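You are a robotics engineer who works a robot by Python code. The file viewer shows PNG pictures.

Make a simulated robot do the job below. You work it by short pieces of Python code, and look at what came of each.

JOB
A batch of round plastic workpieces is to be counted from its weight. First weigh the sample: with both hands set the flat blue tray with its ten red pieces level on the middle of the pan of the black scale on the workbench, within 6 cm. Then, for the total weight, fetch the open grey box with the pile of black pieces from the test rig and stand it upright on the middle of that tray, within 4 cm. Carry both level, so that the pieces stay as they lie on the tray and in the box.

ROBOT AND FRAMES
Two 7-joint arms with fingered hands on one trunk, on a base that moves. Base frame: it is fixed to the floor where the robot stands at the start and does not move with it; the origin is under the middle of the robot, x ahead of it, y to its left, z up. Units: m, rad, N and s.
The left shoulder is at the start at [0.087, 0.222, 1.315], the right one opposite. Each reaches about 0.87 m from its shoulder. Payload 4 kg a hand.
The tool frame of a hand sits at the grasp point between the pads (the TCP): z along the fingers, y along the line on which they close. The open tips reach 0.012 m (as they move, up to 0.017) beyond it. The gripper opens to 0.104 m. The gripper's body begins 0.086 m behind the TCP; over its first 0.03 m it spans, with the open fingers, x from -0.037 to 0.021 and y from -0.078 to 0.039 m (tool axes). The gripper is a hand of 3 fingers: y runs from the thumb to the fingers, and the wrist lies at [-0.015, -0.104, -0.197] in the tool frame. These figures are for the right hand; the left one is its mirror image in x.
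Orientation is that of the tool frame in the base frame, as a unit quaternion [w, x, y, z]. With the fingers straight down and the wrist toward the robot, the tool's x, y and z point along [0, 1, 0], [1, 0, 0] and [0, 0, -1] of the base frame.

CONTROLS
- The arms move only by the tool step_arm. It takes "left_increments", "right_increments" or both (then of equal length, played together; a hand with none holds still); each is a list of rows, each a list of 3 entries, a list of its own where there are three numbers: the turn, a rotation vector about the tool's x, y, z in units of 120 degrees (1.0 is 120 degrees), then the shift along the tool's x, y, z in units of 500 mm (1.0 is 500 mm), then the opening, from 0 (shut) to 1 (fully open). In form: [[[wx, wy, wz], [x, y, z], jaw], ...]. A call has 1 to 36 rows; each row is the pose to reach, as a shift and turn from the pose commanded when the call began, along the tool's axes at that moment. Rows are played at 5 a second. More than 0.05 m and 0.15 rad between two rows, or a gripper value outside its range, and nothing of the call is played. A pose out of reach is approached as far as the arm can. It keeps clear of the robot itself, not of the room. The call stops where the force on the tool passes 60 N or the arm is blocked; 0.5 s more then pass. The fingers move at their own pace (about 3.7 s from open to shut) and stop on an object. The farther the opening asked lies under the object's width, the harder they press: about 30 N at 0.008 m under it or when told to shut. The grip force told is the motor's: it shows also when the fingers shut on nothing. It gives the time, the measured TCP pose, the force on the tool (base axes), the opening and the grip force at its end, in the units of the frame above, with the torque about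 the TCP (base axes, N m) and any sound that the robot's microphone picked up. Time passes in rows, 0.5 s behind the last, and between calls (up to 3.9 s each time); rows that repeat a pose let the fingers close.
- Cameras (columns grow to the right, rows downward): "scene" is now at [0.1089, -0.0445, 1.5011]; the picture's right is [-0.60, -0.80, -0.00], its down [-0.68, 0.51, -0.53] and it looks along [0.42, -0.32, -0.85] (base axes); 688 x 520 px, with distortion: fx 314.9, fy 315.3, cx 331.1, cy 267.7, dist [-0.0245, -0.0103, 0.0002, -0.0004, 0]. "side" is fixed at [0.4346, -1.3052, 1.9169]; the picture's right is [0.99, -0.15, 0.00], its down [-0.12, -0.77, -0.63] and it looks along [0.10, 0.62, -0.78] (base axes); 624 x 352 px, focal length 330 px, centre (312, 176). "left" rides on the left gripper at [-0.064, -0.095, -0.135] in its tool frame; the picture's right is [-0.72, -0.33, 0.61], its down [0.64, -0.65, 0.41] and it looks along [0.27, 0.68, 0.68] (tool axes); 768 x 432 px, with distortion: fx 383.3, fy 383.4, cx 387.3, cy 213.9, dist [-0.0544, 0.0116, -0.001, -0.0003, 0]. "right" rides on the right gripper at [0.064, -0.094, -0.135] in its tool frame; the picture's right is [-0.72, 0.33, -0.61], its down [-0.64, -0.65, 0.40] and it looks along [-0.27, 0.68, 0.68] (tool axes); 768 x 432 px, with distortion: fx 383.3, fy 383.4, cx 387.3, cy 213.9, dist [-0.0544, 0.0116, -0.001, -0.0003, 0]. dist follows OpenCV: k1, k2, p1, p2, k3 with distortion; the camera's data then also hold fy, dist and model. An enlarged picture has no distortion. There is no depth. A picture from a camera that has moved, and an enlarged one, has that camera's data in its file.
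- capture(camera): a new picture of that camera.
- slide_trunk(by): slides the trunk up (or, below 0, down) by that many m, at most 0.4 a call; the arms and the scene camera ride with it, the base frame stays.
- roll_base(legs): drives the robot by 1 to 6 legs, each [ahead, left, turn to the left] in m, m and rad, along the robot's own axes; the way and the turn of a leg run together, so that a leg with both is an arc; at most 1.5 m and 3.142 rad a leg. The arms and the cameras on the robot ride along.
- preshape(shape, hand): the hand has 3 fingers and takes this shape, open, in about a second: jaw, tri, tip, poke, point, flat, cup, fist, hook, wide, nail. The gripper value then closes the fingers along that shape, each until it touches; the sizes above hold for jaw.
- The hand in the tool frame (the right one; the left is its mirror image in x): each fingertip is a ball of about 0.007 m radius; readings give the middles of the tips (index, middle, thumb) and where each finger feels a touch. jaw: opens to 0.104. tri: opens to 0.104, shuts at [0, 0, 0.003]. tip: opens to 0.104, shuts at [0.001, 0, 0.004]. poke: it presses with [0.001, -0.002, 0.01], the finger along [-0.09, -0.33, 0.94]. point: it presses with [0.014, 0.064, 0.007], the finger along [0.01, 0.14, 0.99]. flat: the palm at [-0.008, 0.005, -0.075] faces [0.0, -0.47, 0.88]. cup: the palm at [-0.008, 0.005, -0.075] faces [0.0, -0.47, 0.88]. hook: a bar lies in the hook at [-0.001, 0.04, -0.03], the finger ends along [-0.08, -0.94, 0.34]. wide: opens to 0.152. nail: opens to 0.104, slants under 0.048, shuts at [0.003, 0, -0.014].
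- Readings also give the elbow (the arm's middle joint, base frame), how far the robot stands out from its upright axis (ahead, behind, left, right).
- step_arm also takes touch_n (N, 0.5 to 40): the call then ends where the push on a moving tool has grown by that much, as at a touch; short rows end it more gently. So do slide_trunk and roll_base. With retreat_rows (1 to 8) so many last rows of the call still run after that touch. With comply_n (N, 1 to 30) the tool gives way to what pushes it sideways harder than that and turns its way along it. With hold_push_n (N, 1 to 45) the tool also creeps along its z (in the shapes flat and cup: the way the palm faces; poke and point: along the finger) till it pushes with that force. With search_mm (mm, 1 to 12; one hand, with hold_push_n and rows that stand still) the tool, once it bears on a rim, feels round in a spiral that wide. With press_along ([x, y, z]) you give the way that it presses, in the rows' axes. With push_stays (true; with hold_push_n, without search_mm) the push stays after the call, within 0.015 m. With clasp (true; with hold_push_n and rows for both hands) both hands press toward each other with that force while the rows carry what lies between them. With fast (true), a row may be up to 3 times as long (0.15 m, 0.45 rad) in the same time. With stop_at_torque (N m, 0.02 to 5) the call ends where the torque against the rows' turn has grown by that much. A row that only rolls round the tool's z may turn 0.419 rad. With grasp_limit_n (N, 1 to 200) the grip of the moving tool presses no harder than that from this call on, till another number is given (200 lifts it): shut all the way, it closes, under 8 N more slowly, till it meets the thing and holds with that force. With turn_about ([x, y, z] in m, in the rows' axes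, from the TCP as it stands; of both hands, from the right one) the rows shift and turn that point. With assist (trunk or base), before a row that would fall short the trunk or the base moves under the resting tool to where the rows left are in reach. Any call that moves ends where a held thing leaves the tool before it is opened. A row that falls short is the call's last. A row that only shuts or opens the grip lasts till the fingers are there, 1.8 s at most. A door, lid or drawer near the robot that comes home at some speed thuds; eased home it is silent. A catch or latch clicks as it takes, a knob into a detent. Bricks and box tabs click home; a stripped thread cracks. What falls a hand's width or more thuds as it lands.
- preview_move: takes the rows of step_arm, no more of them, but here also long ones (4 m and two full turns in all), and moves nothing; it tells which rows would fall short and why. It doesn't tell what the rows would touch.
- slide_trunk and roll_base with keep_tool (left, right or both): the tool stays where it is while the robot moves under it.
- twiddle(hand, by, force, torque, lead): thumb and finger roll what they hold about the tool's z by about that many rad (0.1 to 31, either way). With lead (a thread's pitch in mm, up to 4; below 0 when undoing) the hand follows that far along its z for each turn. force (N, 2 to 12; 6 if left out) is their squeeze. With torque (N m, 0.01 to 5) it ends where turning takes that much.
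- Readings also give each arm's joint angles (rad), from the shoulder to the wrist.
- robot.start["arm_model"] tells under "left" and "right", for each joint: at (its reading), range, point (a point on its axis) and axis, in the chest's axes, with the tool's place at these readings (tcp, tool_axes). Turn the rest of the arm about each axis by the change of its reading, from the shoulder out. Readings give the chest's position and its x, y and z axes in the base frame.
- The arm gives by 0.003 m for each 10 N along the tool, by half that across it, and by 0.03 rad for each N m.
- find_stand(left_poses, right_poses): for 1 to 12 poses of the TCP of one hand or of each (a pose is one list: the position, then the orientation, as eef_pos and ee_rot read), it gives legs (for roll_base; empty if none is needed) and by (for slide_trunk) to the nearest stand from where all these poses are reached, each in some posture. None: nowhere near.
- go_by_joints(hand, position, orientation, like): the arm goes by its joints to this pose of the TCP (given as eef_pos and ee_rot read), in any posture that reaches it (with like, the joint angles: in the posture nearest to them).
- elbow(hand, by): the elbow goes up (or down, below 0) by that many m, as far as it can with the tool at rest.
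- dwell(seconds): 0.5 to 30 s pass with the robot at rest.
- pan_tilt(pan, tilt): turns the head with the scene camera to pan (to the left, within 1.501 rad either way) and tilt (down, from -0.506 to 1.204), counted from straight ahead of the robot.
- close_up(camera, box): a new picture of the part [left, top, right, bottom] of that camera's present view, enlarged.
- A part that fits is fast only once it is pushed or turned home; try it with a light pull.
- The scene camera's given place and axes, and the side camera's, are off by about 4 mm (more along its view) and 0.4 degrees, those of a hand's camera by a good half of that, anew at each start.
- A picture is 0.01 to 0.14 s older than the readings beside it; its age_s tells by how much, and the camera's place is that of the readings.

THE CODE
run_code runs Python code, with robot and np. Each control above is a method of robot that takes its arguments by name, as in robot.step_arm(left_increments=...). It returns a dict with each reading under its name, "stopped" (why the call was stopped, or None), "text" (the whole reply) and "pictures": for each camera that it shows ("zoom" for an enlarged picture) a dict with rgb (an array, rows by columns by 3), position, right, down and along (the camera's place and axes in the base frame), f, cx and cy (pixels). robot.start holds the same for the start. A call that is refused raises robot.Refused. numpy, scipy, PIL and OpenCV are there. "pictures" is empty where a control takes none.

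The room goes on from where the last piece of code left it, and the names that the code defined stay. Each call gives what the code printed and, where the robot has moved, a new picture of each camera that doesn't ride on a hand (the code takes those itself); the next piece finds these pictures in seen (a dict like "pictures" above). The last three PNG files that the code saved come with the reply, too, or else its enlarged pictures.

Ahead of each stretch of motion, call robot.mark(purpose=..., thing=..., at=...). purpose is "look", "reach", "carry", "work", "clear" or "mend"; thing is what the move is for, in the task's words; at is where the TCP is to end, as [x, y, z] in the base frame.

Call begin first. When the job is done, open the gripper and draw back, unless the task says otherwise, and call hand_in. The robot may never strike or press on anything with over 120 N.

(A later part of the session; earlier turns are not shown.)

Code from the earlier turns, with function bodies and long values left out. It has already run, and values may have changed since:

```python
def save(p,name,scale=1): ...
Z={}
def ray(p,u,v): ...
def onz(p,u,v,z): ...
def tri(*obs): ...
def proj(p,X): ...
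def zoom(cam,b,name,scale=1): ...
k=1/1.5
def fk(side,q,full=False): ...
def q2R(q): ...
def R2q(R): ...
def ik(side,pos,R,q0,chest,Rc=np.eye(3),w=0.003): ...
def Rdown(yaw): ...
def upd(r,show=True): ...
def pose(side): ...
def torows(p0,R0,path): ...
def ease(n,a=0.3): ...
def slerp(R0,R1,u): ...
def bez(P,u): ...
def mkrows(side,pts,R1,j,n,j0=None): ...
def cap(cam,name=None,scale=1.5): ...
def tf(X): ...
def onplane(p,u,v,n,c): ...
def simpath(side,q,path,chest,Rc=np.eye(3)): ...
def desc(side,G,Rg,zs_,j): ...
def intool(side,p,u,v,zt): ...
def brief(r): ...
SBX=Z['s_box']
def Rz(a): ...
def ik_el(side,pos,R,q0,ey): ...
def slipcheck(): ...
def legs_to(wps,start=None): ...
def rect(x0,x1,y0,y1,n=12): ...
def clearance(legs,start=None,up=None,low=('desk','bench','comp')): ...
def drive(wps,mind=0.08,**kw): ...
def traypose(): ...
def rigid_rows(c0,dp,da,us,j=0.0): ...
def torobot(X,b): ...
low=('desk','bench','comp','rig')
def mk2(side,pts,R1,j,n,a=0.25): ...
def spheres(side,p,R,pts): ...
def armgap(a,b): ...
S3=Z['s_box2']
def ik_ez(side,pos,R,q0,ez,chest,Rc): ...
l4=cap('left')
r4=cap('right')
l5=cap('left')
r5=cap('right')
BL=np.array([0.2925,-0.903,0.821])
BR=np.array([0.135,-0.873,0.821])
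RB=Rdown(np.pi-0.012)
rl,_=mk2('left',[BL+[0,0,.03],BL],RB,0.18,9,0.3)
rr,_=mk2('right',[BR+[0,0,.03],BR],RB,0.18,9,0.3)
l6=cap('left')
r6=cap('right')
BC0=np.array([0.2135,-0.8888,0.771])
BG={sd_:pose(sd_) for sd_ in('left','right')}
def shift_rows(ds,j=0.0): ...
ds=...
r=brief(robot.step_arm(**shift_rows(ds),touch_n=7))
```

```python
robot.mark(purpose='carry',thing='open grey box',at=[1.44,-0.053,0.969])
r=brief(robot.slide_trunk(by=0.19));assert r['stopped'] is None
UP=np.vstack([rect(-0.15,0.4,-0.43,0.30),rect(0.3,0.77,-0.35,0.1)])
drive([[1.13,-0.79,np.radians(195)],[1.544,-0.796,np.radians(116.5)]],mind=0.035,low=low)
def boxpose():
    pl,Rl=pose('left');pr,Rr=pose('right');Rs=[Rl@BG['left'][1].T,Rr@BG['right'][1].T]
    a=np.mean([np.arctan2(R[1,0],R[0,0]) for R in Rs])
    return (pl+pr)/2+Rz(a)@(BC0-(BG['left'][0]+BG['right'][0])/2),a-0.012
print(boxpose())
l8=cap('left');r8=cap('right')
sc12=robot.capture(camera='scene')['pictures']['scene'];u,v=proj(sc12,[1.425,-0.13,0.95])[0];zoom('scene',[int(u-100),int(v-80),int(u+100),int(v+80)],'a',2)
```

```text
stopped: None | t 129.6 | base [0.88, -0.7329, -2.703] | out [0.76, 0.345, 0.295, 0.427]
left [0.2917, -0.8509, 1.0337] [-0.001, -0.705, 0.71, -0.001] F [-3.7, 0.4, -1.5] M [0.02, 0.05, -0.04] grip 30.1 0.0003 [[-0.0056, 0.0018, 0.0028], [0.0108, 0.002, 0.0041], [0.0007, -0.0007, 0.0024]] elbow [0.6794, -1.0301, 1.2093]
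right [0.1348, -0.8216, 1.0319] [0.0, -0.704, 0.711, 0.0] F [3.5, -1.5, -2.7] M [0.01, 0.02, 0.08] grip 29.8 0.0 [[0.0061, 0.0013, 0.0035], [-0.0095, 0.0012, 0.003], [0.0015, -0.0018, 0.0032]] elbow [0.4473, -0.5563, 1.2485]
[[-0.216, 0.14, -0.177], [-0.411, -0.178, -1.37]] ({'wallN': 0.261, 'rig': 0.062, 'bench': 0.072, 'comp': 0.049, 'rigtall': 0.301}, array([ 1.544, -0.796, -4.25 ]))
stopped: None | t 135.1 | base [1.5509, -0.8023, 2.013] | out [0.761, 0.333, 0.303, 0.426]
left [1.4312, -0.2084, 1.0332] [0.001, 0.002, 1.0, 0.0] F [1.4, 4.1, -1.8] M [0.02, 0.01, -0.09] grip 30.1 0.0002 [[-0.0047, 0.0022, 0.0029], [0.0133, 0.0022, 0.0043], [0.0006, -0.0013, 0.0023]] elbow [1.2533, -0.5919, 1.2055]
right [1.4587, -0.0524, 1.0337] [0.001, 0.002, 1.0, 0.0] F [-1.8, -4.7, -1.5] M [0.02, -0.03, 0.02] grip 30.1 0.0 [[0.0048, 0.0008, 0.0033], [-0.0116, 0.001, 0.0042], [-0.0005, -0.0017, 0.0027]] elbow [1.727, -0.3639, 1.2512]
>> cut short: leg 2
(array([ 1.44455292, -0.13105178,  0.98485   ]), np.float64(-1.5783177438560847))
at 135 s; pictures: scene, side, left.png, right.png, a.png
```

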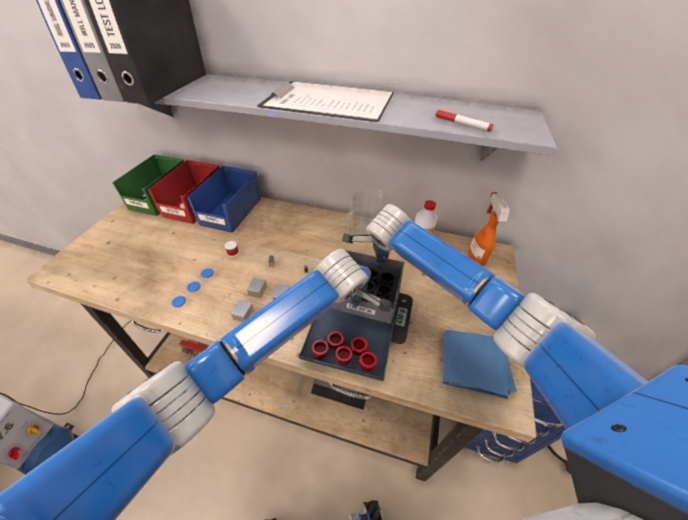

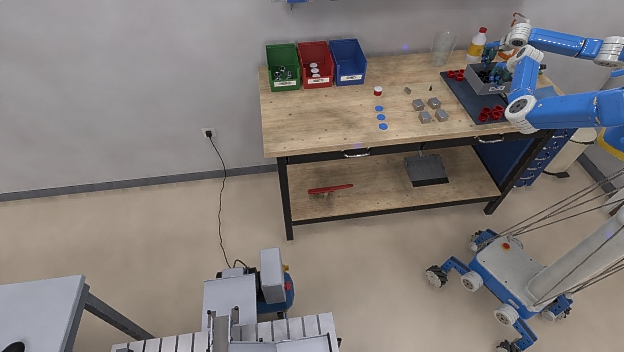

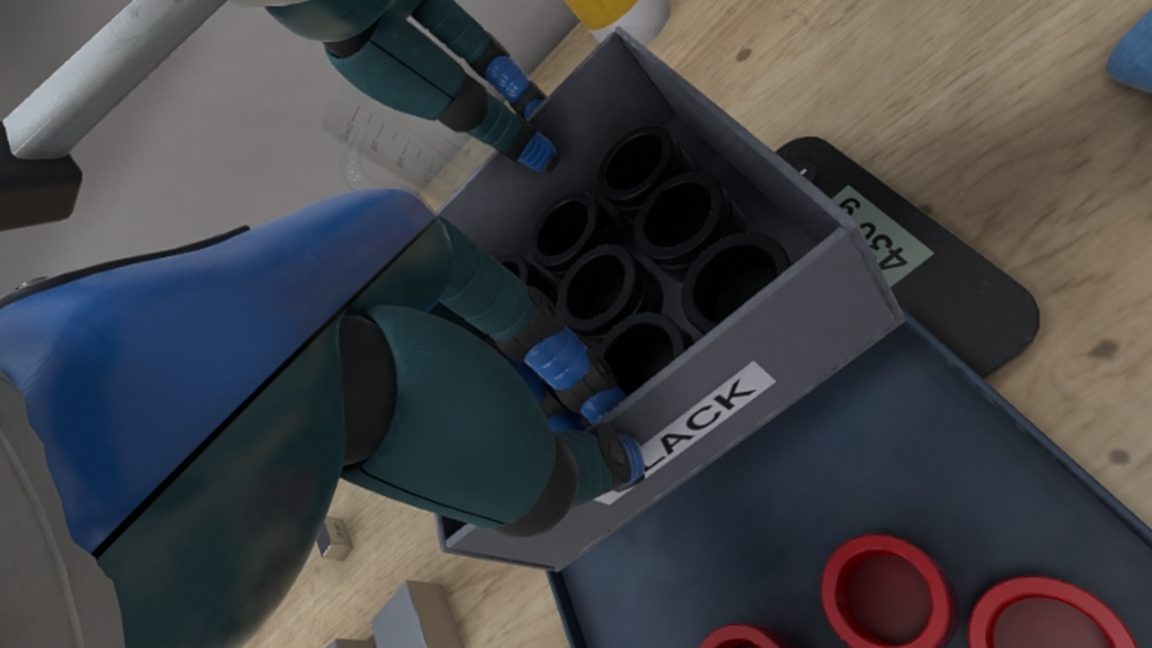

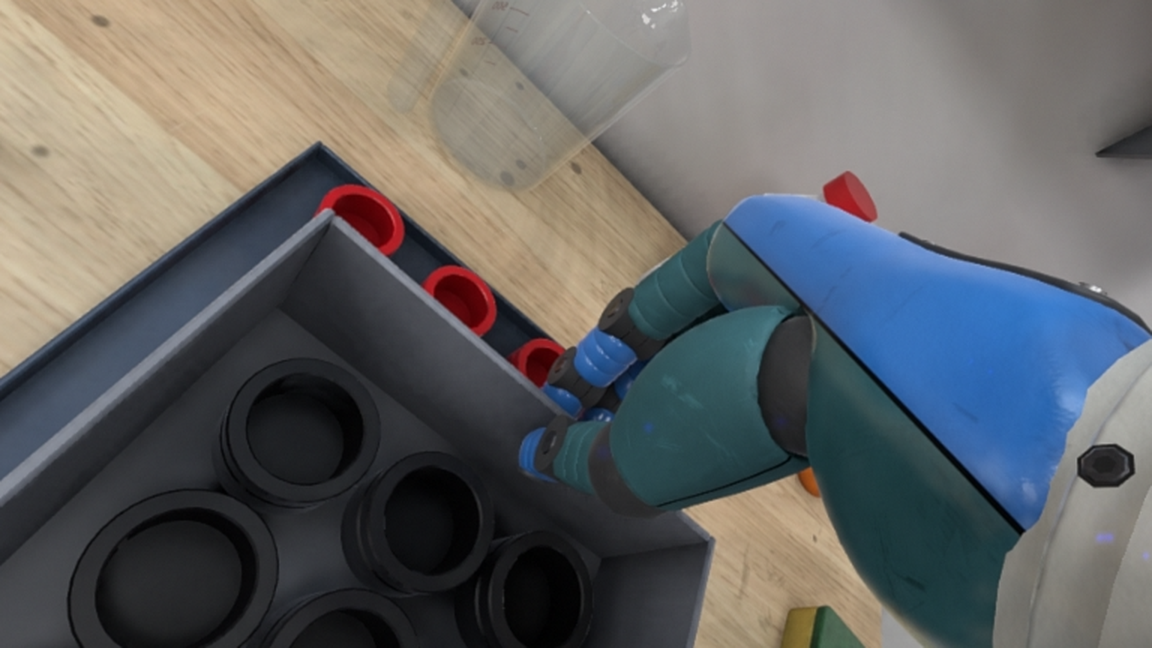

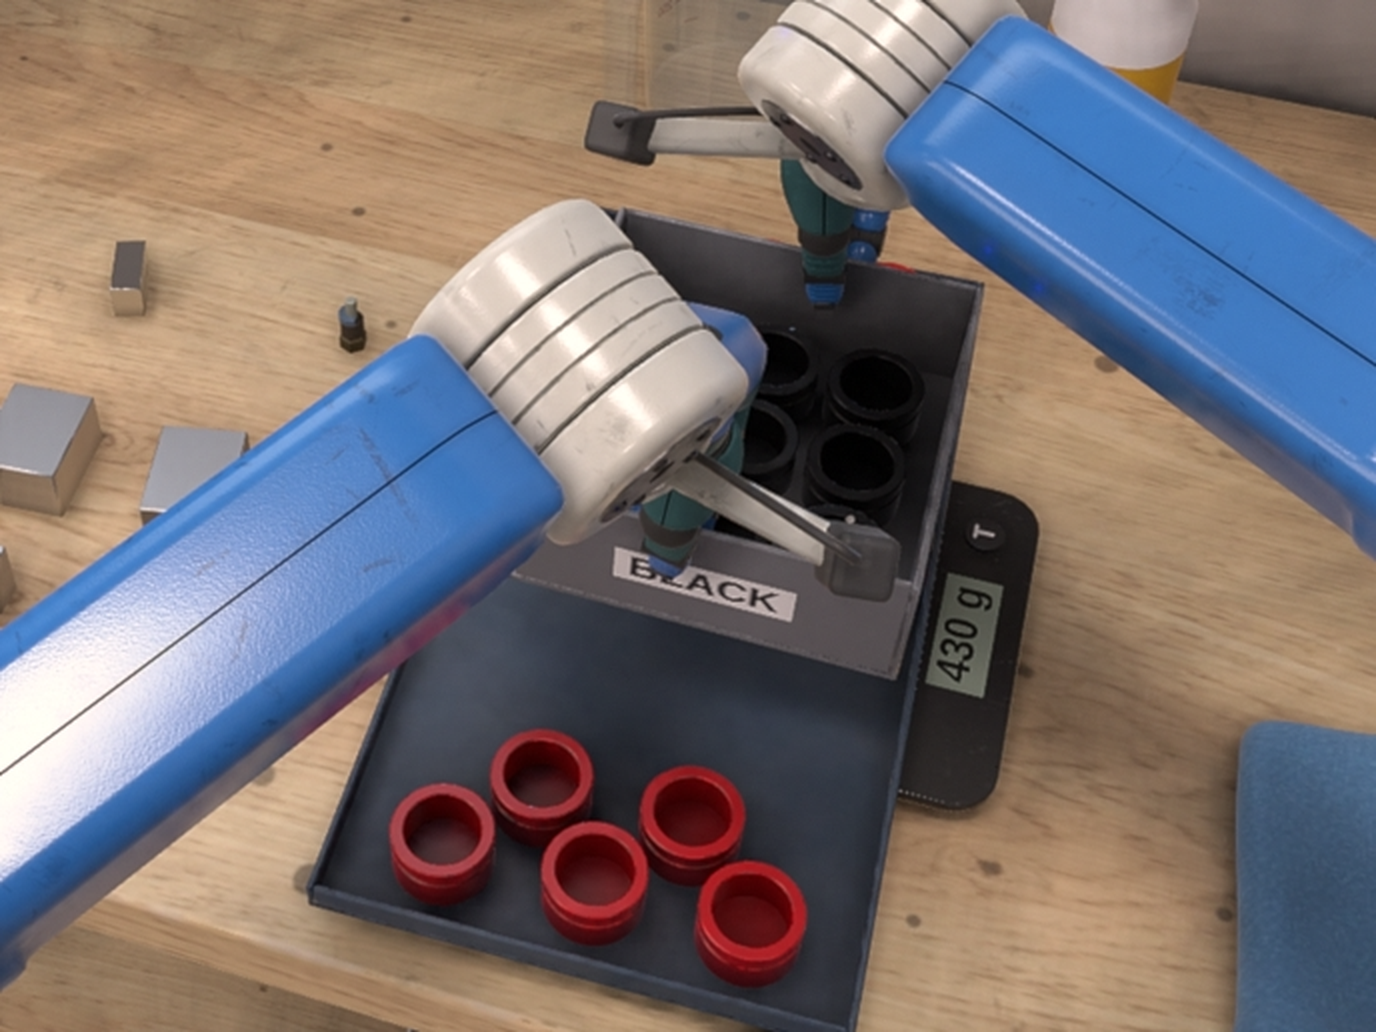

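```python
A=Z['a']
xr=onz(l8,1060*k,446*k,.931);xl=onz(l8,562*k,605*k,.931);fl=onz(r8,320*k,142*k,.931);nl=onz(A,309/2,887/2,.931);print(xr,xl,fl,nl)
print('box',onz(l8,846*k,224*k,1.0435),onz(l8,444*k,551*k,1.0435),onz(r8,329*k,211*k,1.0435),onz(r8,714*k,540*k,1.0435))
mid=np.array([(xr[0]+xl[0])/2,(fl[1]+nl[1])/2]);print(mid);assert np.linalg.norm(mid-[1.425,-0.132])<0.008
c0,a0=boxpose()
dxy=np.array([1.426,-0.132])-c0[:2]
dz=np.array([1.5,4.5,8.5,13,17.5,22,27,32,37,42,47,51.5,55,58,60,61.5,62.5,63.5,64.5,65.5,66.5,67.5,68.5,69.5])/1000
uu=np.r_[ease(8,0.4),np.ones(len(dz)-8)]
rows={}
for sd_ in('left','right'):
    p0,R0=pose(sd_);rows[sd_+'_increments']=torows(p0,R0,[(c0+np.r_[dxy*u,-z]+Rz(0.012*u)@(p0-c0),Rz(0.012*u)@R0,0) for u,z in zip(uu,dz)])
r=brief(robot.step_arm(**rows,touch_n=3.2));print(boxpose())
l9=cap('left');r9=cap('right');zoom('scene',[int(u-100),int(v-80),int(u+100),int(v+80)],'a',2)
```

```text
[ 1.53346508 -0.25596718  0.931     ] [ 1.32461177 -0.19928251  0.931     ] [1.31864989 0.06545493 0.931     ] [ 1.32446521 -0.3313917   0.931     ]
box [ 1.52028643 -0.21153938  1.0435    ] [ 1.36703954 -0.21077611  1.0435    ] [ 1.36840696 -0.05022025  1.0435    ] [ 1.5173018  -0.05404756  1.0435    ]
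[ 1.42903843 -0.13296838]
stopped: stopped in row 21 (left hand): the force on the tool changed by as much as was asked; the commanded pose now lies on the row's line, as far along as the tool got | t 140.0 | base [1.551, -0.8022, 2.013] | out [0.767, 0.333, 0.303, 0.387]
left [1.4158, -0.2095, 0.9707] [0.002, 0.0, 1.0, -0.001] F [0.3, 1.4, 0.1] M [-0.01, -0.03, -0.03] grip 30.5 0.0001 [[-0.0058, 0.0007, 0.0027], [0.0123, 0.0006, 0.0028], [0.0008, -0.0017, 0.0015]] elbow [1.2604, -0.6064, 1.1947]
right [1.4403, -0.0533, 0.97] [-0.001, -0.003, 1.0, 0.0] F [-0.4, -1.9, -1.3] M [-0.02, 0.0, 0.04] grip 29.5 0.0 [[0.0077, 0.0022, 0.003], [-0.0107, 0.0015, 0.0025], [-0.0006, -0.0008, 0.0034]] elbow [1.6894, -0.3739, 1.2324]
>> stopped in row 21 (left hand): the force on the tool changed by as much as was asked; the commanded pose now lies on the row's line, as far along as the tool got
(array([ 1.42765749, -0.13205455,  0.92175   ]), np.float64(-1.5713169385203678))
at 140 s; pictures: scene, side, left.png, right.png, a.png
```

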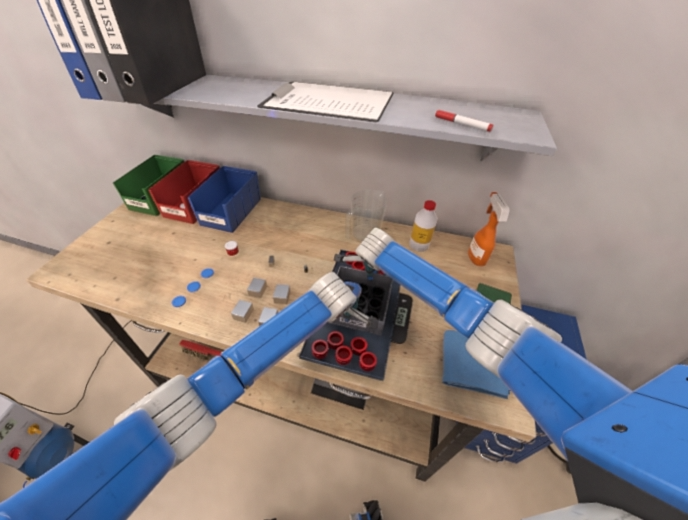

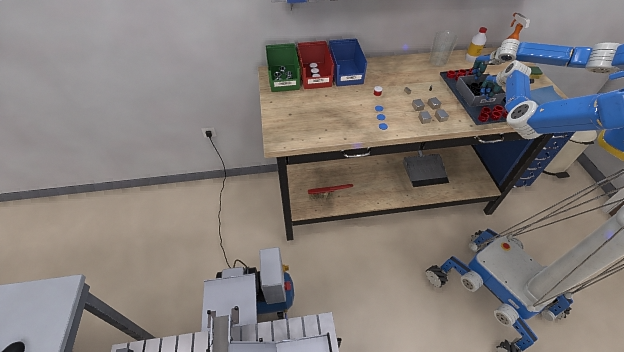

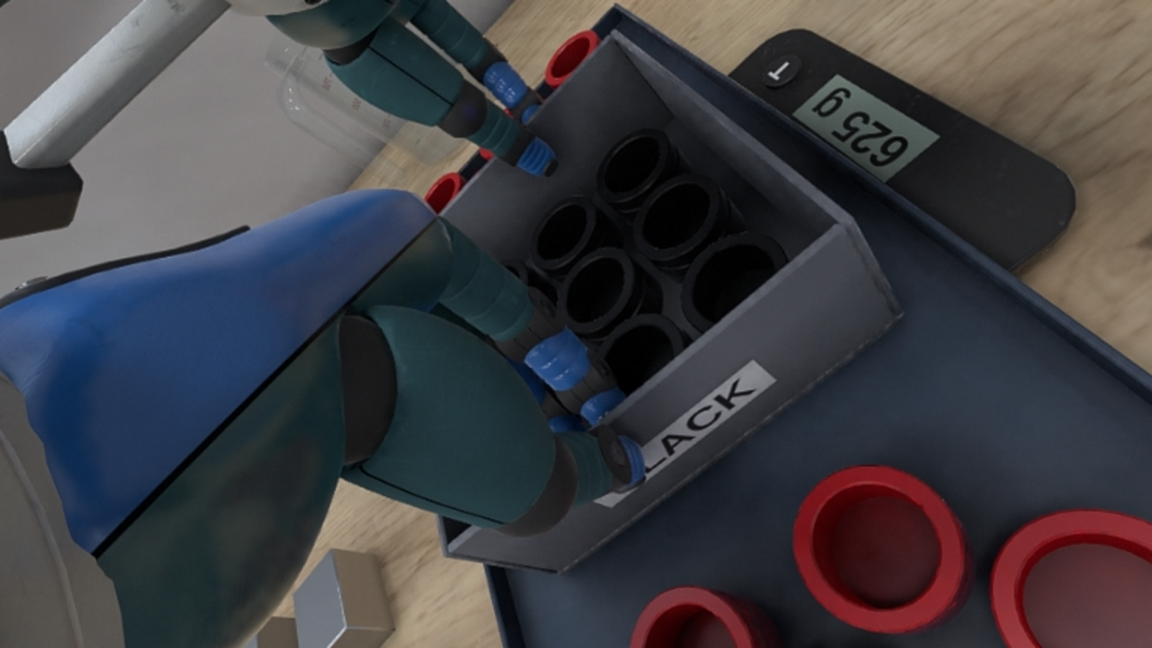

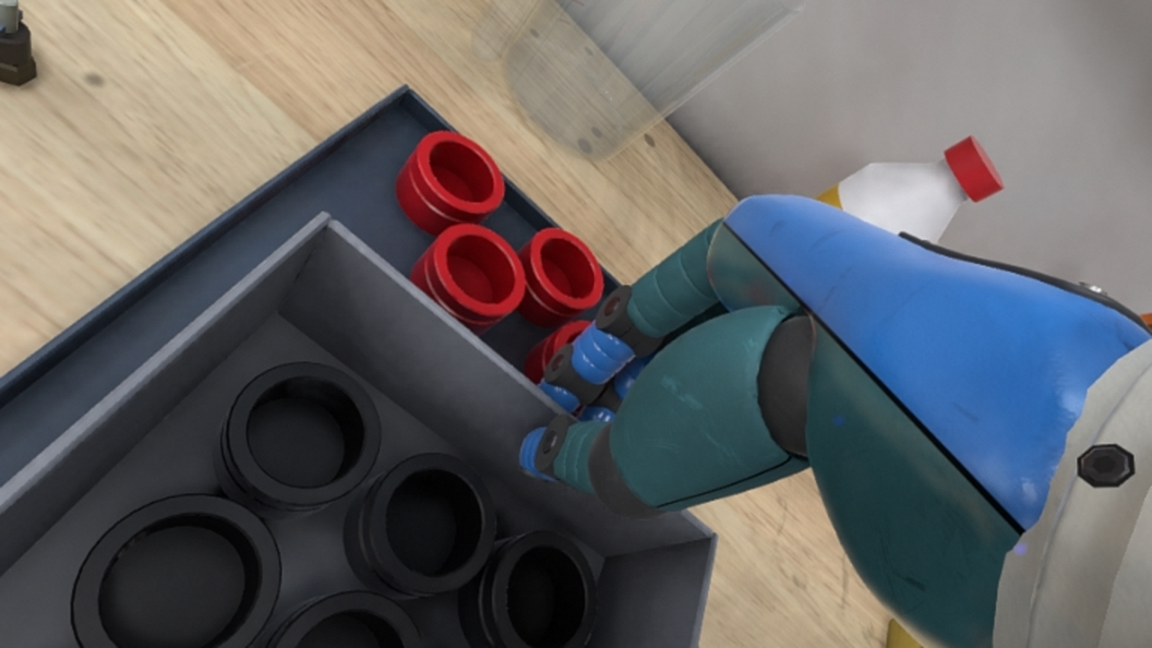

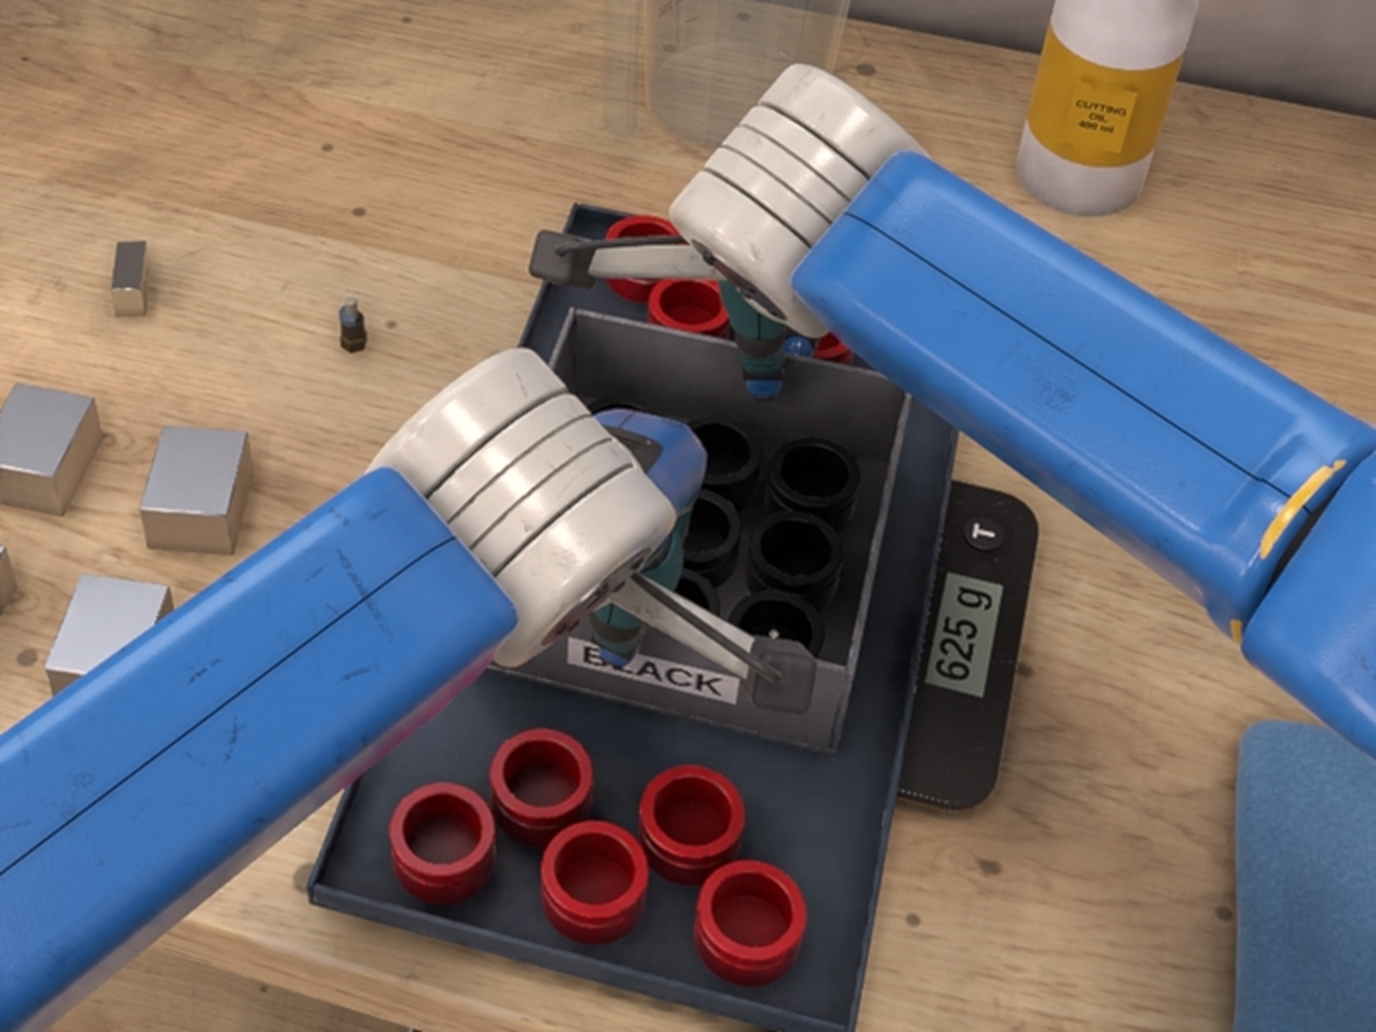

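```python
EL=np.array([1.32,-0.33,1.08]);ER=np.array([1.57,-0.21,1.08])
robot.mark(purpose='clear',thing='open grey box',at=ER.tolist())
rows={}
for sd_,E in(('left',EL),('right',ER)):
    p0,R0=pose(sd_);path=[(p0,R0,0.2)]
    for u_ in ease(15,0.35):
        p=bez([p0,p0+[0,0,0.05],p0+[0,0,0.09],p0+[0,0,0.11],E],u_);path.append((p,R0,0.2 if p[2]-p0[2]<0.035 else 0.8))
    rows[sd_+'_increments']=torows(p0,R0,path)
pv=robot.preview_move(**rows)['text'];print(pv);assert pv.startswith('every row')
brief(robot.step_arm(**rows))
l10=cap('left');zoom('scene',[int(u-100),int(v-80),int(u+100),int(v+80)],'fin',2);zoom('side',[420,50,560,135],'fin2',2)
```

```text
every row is in reach
left fingertips at the last pose, as now bent (base frame): [[1.325, -0.327, 1.078], [1.307, -0.327, 1.078], [1.32, -0.339, 1.079]]
right fingertips at the last pose, as now bent (base frame): [[1.564, -0.204, 1.077], [1.582, -0.204, 1.077], [1.571, -0.216, 1.077]]
stopped: None | t 144.2 | base [1.551, -0.8022, 2.013] | out [0.599, 0.334, 0.405, 0.54]
left [1.3208, -0.3332, 1.0805] [0.0, -0.003, 1.0, 0.0] F [-0.5, 0.2, 0.0] M [0.01, 0.02, -0.02] grip 0.1 0.0817 None elbow [1.135, -0.6989, 1.186]
right [1.5725, -0.2084, 1.0803] [-0.001, -0.002, 1.0, 0.001] F [-0.3, -0.1, -0.5] M [0.01, 0.0, -0.03] grip 0.1 0.0822 None elbow [1.8824, -0.4304, 1.2386]
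at 144 s; pictures: scene, side, left.png, fin.png, fin2.png
```

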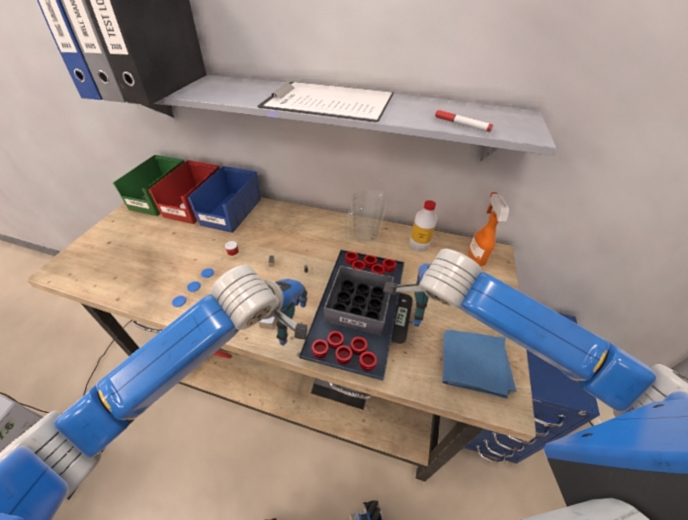

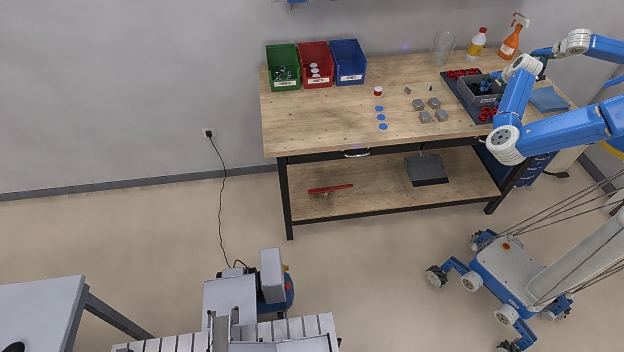

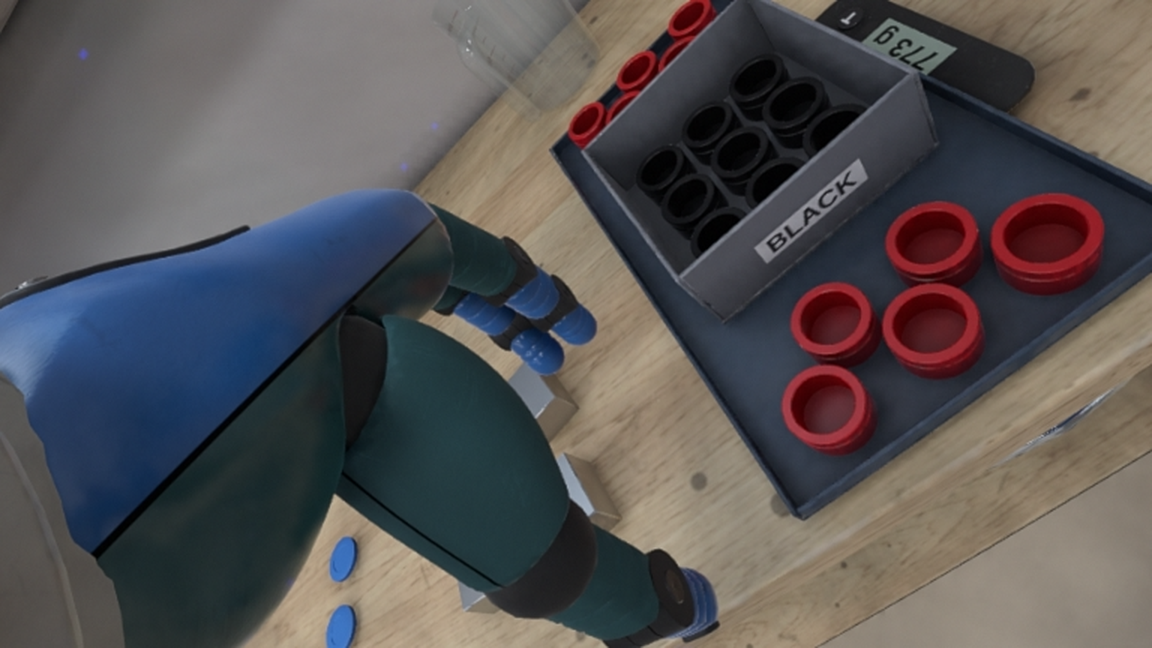

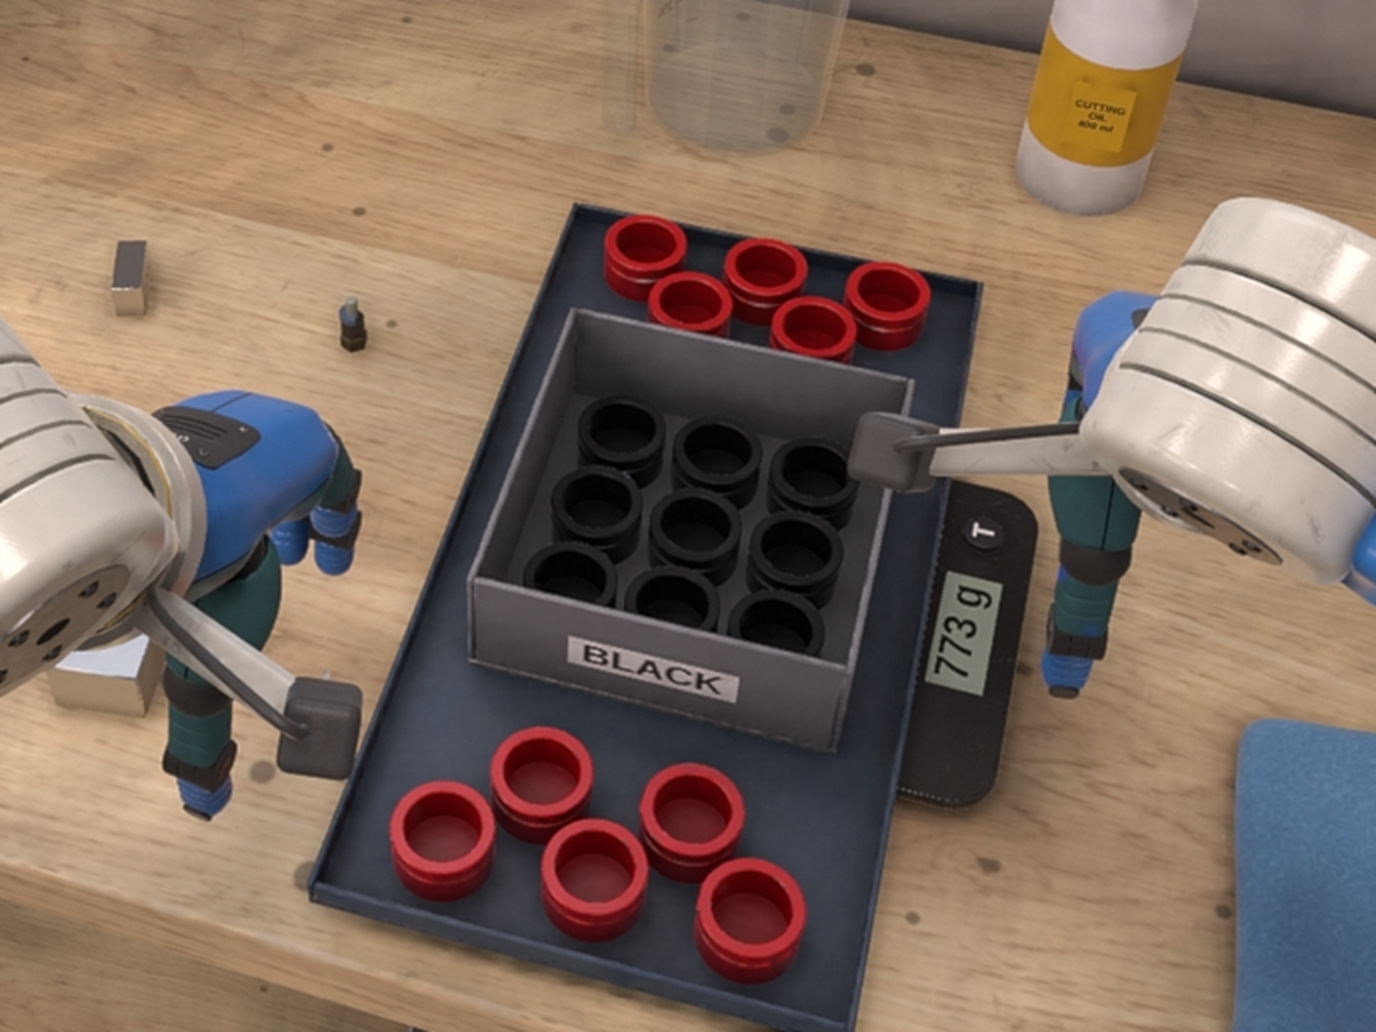

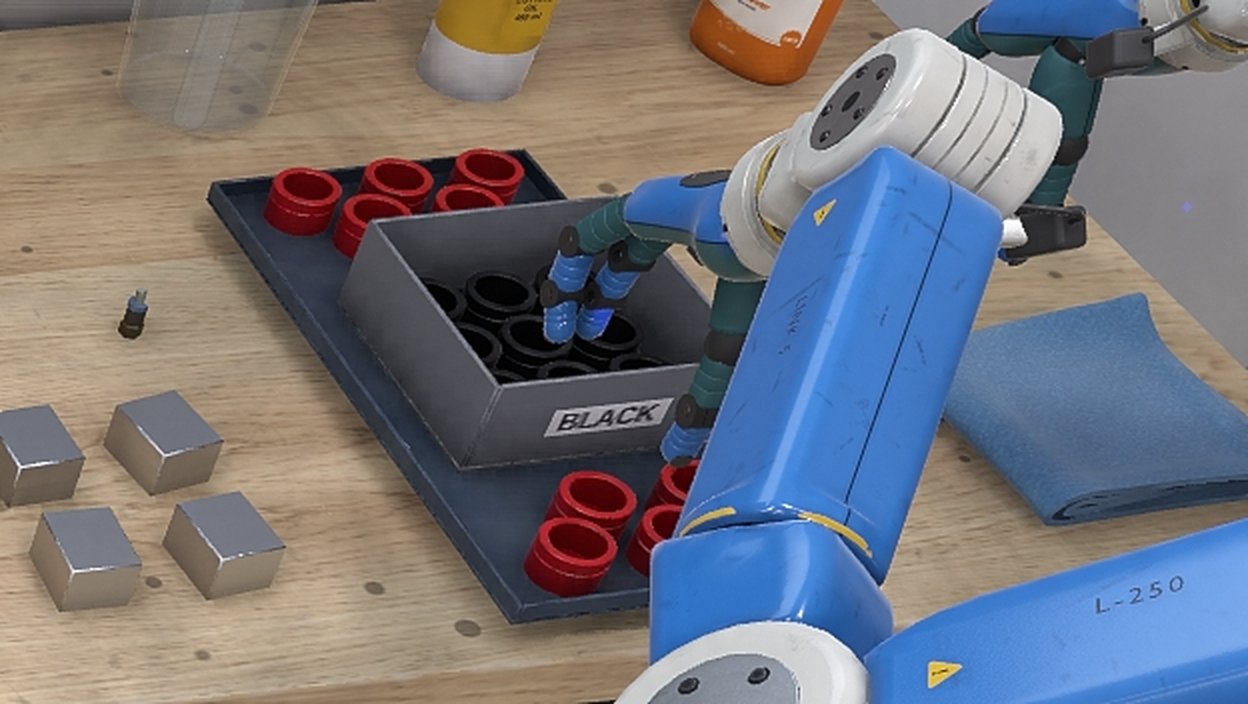

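```python
F=Z['fin']
t=np.mean([onz(F,a/2,b/2,.931) for a,b in((573,203),(984,282),(858,1018),(309,885))],0)
b=np.mean([onz(F,a/2,b/2,.980) for a,b in((573,307),(913,380),(850,667),(468,577))],0)
print('tray',t,'box',b,'box-tray',np.linalg.norm((b-t)[:2]),'key',onz(F,984/2,531/2,.920))
print('tray to plate centre',np.linalg.norm(t[:2]-[1.460,-0.132]),'to centre without display strip',np.linalg.norm(t[:2]-[1.442,-0.132]))
```

```text
tray [ 1.42633754 -0.13024924  0.931     ] box [ 1.42771687 -0.13144529  0.98      ] box-tray 0.0018256792479614385 key [ 1.54902267 -0.07778186  0.92      ]
tray to plate centre 0.033707961350234725 to centre without display strip 0.015760011143898023
at 144 s; pictures: none, as the robot has not moved
```

Request:
hand_in()

```text
Handed in.
```

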